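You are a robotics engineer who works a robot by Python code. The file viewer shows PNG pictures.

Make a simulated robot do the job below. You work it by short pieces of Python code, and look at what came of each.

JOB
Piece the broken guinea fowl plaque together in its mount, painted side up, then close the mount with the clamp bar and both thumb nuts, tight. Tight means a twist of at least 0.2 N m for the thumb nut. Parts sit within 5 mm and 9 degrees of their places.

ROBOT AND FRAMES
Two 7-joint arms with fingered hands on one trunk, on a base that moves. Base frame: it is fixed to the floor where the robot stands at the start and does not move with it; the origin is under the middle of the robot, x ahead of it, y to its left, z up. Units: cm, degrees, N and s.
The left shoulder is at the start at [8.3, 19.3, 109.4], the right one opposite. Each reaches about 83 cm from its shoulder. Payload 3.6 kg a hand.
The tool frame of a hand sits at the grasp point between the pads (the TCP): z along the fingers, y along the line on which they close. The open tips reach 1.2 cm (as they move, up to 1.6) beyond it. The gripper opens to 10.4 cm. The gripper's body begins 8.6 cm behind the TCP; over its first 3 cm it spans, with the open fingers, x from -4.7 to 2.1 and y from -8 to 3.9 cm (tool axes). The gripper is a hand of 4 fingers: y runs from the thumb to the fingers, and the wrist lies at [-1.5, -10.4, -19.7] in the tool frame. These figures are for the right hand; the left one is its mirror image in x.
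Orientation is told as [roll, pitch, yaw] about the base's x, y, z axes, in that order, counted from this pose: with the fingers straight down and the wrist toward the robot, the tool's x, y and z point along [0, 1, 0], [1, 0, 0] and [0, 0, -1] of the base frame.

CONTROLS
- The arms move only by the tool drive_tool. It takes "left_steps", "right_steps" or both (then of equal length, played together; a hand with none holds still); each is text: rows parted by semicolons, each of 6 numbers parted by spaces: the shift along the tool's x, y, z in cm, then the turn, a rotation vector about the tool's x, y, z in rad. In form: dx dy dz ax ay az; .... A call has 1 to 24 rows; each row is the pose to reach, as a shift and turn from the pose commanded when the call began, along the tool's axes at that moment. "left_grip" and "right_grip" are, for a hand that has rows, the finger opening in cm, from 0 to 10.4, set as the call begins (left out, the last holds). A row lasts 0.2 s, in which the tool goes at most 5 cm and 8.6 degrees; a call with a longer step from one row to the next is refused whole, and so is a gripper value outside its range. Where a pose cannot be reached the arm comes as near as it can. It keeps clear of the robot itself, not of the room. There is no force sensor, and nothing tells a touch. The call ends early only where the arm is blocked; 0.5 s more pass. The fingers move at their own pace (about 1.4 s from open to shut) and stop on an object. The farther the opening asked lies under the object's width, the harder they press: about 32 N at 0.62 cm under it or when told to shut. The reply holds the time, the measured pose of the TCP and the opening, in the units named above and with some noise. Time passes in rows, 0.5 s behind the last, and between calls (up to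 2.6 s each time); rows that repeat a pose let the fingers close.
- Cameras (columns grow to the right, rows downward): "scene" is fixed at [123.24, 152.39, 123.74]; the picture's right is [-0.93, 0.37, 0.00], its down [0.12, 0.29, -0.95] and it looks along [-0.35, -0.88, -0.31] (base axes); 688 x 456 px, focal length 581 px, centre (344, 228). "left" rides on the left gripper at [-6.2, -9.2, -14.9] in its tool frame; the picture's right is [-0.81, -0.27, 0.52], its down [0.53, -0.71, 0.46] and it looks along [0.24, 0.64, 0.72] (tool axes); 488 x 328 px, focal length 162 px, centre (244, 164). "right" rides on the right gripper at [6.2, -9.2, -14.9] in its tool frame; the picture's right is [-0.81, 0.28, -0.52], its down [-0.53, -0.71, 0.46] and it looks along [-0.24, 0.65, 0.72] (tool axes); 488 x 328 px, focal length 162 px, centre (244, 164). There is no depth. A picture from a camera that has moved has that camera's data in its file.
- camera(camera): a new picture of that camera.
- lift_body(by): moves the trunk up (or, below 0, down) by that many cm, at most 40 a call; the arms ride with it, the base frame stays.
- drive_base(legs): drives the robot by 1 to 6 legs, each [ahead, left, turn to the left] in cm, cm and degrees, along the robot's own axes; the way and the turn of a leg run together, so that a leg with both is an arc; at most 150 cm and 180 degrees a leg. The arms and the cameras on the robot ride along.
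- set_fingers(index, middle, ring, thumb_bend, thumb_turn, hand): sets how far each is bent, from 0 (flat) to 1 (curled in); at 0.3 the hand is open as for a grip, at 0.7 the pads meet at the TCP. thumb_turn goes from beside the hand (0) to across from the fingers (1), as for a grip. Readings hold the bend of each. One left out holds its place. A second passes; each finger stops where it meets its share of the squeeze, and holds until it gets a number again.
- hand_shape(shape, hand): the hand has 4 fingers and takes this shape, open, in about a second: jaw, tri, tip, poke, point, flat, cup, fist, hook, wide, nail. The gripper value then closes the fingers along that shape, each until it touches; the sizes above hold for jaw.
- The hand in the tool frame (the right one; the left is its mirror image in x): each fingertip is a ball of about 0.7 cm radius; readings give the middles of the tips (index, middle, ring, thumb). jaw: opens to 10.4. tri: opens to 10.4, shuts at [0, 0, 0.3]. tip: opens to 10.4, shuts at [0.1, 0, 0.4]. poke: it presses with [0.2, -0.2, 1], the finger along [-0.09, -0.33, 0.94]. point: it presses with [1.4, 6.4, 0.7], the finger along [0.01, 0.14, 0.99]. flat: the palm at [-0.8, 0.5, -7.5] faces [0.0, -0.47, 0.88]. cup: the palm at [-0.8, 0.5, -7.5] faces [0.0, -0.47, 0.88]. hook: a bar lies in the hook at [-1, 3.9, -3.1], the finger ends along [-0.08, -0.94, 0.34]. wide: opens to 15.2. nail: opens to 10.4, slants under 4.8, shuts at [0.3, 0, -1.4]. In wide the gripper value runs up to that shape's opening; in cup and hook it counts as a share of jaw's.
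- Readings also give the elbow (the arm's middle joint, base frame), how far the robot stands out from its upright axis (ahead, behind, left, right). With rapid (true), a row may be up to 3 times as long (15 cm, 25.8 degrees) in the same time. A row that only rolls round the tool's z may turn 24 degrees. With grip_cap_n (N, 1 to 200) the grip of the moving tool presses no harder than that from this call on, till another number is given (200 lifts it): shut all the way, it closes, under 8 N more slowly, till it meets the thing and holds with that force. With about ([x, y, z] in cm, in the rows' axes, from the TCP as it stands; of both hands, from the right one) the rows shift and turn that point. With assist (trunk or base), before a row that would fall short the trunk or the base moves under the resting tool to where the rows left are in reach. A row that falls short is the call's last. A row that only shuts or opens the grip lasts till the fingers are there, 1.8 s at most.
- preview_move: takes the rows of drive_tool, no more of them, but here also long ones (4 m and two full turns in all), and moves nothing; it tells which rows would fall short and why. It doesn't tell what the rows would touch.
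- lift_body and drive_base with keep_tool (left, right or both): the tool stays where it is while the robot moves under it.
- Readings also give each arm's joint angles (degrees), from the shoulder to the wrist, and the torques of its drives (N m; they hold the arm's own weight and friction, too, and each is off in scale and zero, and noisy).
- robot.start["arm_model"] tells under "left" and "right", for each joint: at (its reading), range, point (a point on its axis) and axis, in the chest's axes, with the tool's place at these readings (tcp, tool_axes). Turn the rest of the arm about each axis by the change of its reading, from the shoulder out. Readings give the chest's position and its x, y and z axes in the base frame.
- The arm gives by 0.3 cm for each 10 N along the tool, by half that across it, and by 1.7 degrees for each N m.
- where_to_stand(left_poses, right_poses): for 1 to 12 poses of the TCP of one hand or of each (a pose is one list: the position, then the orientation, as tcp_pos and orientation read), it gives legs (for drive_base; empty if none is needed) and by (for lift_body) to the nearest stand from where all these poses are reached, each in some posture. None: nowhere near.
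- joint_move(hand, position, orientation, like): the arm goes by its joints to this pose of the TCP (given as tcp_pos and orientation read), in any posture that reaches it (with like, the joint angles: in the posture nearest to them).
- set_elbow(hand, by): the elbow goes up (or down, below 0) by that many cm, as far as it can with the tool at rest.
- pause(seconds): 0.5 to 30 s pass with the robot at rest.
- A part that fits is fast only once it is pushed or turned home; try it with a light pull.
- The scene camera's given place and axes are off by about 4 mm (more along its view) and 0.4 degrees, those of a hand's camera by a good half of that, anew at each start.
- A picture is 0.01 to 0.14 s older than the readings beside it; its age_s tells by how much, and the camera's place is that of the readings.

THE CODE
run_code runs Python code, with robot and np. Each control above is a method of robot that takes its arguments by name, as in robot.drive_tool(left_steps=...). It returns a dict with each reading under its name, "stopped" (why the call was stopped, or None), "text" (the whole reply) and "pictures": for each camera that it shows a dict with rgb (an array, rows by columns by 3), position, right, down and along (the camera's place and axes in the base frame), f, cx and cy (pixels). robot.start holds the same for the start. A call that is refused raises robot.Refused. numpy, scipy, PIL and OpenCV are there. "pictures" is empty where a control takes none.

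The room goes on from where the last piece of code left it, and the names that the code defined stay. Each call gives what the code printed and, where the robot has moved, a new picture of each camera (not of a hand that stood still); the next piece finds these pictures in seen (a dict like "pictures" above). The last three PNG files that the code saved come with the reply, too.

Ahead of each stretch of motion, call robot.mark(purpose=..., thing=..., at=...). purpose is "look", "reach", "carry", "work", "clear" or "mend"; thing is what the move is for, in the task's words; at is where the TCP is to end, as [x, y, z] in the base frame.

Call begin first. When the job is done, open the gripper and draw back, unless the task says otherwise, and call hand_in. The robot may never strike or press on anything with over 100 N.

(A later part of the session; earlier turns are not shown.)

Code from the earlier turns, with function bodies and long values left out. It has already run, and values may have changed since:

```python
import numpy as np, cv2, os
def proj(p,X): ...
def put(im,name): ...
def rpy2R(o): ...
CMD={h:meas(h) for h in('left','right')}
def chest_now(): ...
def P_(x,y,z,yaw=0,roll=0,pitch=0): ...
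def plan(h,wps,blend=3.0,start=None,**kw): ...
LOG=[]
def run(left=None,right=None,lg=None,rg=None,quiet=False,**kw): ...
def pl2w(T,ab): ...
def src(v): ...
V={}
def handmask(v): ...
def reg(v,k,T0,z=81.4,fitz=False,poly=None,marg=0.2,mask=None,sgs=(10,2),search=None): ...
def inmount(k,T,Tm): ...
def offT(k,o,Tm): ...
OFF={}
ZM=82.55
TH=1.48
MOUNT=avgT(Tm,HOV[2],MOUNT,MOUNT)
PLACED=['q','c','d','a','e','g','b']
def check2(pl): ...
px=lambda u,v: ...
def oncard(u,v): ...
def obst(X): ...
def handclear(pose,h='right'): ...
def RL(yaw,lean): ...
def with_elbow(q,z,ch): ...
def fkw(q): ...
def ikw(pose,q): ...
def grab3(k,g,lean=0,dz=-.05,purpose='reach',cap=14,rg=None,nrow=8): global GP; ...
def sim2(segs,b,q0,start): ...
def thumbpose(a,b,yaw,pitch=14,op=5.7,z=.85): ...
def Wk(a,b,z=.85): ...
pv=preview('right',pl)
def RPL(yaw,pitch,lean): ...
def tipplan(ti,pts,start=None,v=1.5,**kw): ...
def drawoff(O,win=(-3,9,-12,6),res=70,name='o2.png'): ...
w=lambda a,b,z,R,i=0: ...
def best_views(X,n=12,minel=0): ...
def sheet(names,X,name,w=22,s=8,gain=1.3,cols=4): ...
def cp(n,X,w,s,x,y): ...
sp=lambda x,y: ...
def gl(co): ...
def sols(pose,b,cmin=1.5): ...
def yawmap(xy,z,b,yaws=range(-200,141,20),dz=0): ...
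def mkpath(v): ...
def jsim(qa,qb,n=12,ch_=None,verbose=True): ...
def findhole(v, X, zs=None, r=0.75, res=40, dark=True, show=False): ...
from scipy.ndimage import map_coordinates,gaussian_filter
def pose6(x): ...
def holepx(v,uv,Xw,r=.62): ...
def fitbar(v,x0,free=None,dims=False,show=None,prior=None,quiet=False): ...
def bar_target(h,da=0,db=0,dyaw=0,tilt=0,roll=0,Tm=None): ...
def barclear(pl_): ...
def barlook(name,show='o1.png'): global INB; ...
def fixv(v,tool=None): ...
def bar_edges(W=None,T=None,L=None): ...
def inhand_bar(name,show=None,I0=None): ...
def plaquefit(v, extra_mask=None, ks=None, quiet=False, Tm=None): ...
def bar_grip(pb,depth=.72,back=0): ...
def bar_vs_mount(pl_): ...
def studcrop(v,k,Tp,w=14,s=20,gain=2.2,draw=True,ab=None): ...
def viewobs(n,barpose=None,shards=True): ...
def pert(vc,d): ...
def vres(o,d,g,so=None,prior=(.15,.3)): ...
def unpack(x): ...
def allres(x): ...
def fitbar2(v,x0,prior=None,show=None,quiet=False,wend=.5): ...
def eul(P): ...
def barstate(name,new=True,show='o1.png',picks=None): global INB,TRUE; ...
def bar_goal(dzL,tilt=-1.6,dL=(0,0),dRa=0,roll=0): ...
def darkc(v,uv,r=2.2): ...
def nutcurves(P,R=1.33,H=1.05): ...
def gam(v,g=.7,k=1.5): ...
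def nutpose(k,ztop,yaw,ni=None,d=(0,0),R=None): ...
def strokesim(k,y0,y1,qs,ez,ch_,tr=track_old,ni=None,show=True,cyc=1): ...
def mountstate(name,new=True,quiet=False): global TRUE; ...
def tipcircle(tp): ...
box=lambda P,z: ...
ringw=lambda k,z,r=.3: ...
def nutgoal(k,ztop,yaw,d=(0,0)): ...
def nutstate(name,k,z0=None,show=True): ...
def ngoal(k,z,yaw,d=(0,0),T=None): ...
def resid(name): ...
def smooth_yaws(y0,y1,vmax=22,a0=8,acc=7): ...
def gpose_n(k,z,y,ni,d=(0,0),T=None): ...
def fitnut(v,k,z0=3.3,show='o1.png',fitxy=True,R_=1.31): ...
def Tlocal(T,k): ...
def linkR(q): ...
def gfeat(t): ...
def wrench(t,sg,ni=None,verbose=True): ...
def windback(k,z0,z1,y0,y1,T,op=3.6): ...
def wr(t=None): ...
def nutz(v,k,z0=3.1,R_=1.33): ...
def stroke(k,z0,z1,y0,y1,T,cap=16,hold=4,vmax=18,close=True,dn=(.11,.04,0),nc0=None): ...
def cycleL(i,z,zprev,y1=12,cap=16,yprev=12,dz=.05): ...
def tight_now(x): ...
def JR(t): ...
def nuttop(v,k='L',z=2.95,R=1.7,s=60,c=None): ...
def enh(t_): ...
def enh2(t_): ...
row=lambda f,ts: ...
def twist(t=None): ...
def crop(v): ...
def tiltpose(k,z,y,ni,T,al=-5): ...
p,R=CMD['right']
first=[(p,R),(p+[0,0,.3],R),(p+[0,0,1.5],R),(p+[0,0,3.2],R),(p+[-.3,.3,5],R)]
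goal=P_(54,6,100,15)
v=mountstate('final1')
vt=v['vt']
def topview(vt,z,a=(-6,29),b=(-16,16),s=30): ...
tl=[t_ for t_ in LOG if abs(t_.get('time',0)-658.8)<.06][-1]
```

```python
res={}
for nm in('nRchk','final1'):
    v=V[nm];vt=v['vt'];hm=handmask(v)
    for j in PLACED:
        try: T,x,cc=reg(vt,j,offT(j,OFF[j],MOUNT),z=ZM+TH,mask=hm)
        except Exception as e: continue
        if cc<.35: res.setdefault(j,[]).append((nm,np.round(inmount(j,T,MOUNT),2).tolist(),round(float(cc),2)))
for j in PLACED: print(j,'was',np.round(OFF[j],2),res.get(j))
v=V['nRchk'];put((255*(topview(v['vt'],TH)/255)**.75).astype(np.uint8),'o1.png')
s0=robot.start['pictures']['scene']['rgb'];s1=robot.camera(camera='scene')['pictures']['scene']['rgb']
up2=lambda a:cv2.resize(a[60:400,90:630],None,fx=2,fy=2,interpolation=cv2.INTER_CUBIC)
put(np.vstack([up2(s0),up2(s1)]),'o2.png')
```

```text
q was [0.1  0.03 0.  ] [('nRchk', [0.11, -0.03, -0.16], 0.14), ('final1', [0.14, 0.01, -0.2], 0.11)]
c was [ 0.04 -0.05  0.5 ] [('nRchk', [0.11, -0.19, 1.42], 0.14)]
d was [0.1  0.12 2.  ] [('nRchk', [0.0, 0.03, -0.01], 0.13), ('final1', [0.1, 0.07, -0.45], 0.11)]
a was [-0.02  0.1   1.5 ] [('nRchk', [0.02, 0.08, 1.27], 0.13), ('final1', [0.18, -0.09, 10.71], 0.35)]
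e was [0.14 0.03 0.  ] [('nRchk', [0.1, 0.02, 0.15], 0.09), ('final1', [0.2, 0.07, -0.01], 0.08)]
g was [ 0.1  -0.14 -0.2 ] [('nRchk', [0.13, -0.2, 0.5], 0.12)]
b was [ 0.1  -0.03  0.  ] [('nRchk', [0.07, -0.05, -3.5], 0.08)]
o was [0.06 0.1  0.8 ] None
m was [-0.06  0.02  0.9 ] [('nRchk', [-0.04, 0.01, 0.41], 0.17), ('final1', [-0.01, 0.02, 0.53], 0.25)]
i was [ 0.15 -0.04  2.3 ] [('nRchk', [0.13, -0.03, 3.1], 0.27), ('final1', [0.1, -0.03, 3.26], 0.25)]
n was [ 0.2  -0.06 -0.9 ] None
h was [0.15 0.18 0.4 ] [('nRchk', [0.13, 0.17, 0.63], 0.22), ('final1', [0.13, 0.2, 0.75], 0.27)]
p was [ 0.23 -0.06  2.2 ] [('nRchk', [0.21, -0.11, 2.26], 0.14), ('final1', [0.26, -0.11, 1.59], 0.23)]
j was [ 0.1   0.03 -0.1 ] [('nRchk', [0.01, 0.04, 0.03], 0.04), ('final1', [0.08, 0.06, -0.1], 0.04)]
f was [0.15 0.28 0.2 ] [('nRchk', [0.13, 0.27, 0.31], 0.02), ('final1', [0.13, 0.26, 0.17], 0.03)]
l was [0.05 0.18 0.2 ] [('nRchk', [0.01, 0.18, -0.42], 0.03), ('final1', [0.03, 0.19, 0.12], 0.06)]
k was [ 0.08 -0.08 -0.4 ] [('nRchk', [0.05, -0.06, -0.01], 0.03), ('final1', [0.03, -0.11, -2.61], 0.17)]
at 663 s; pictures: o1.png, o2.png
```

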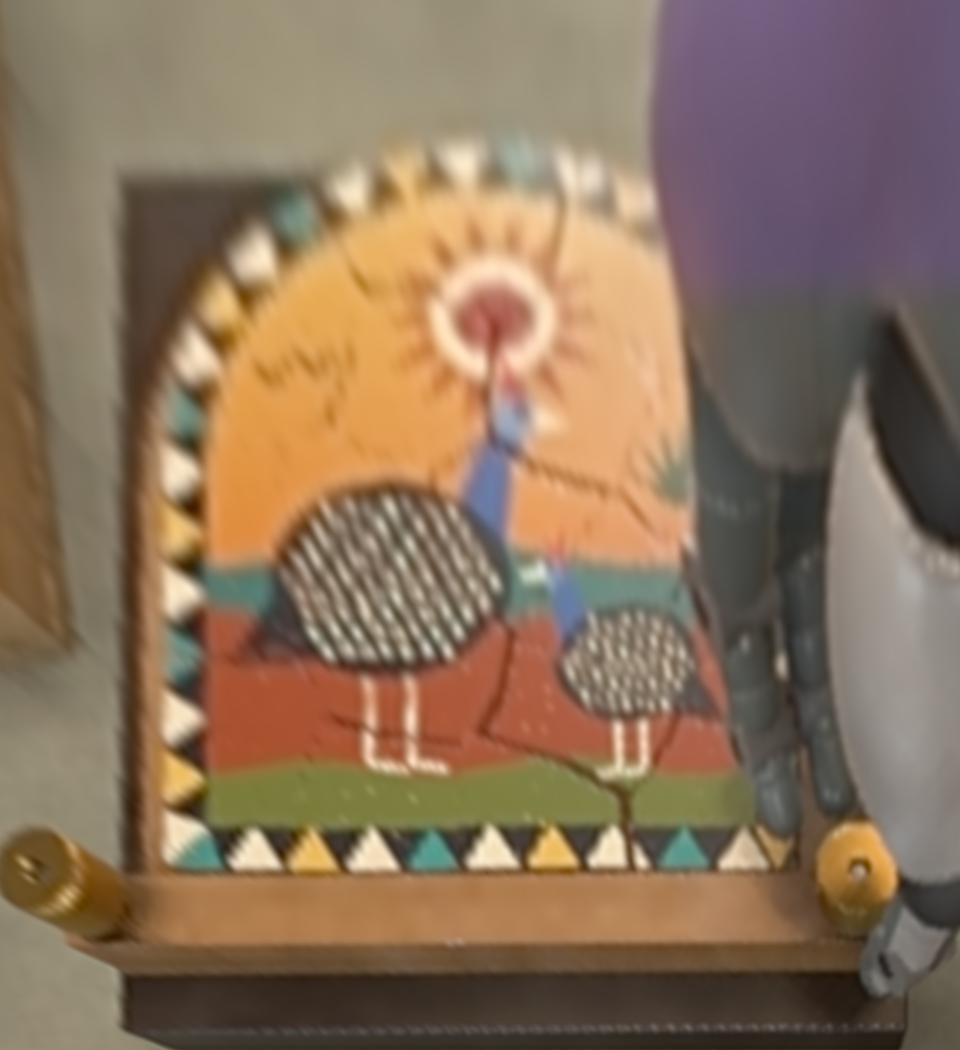

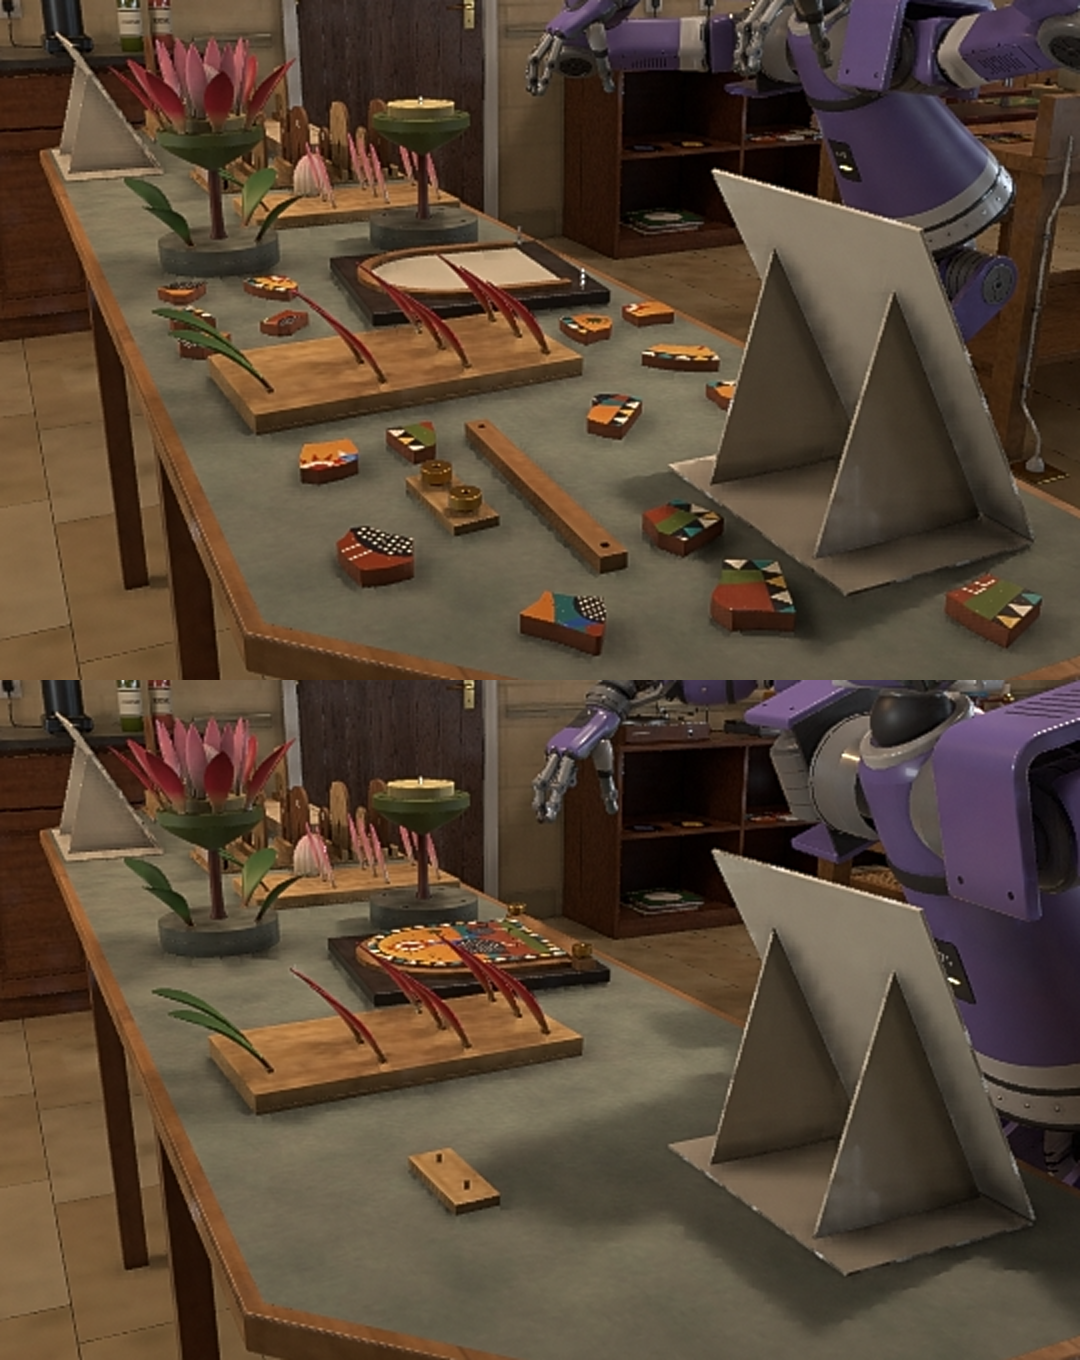

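Request:
hand_in()

```text
Handed in.
```

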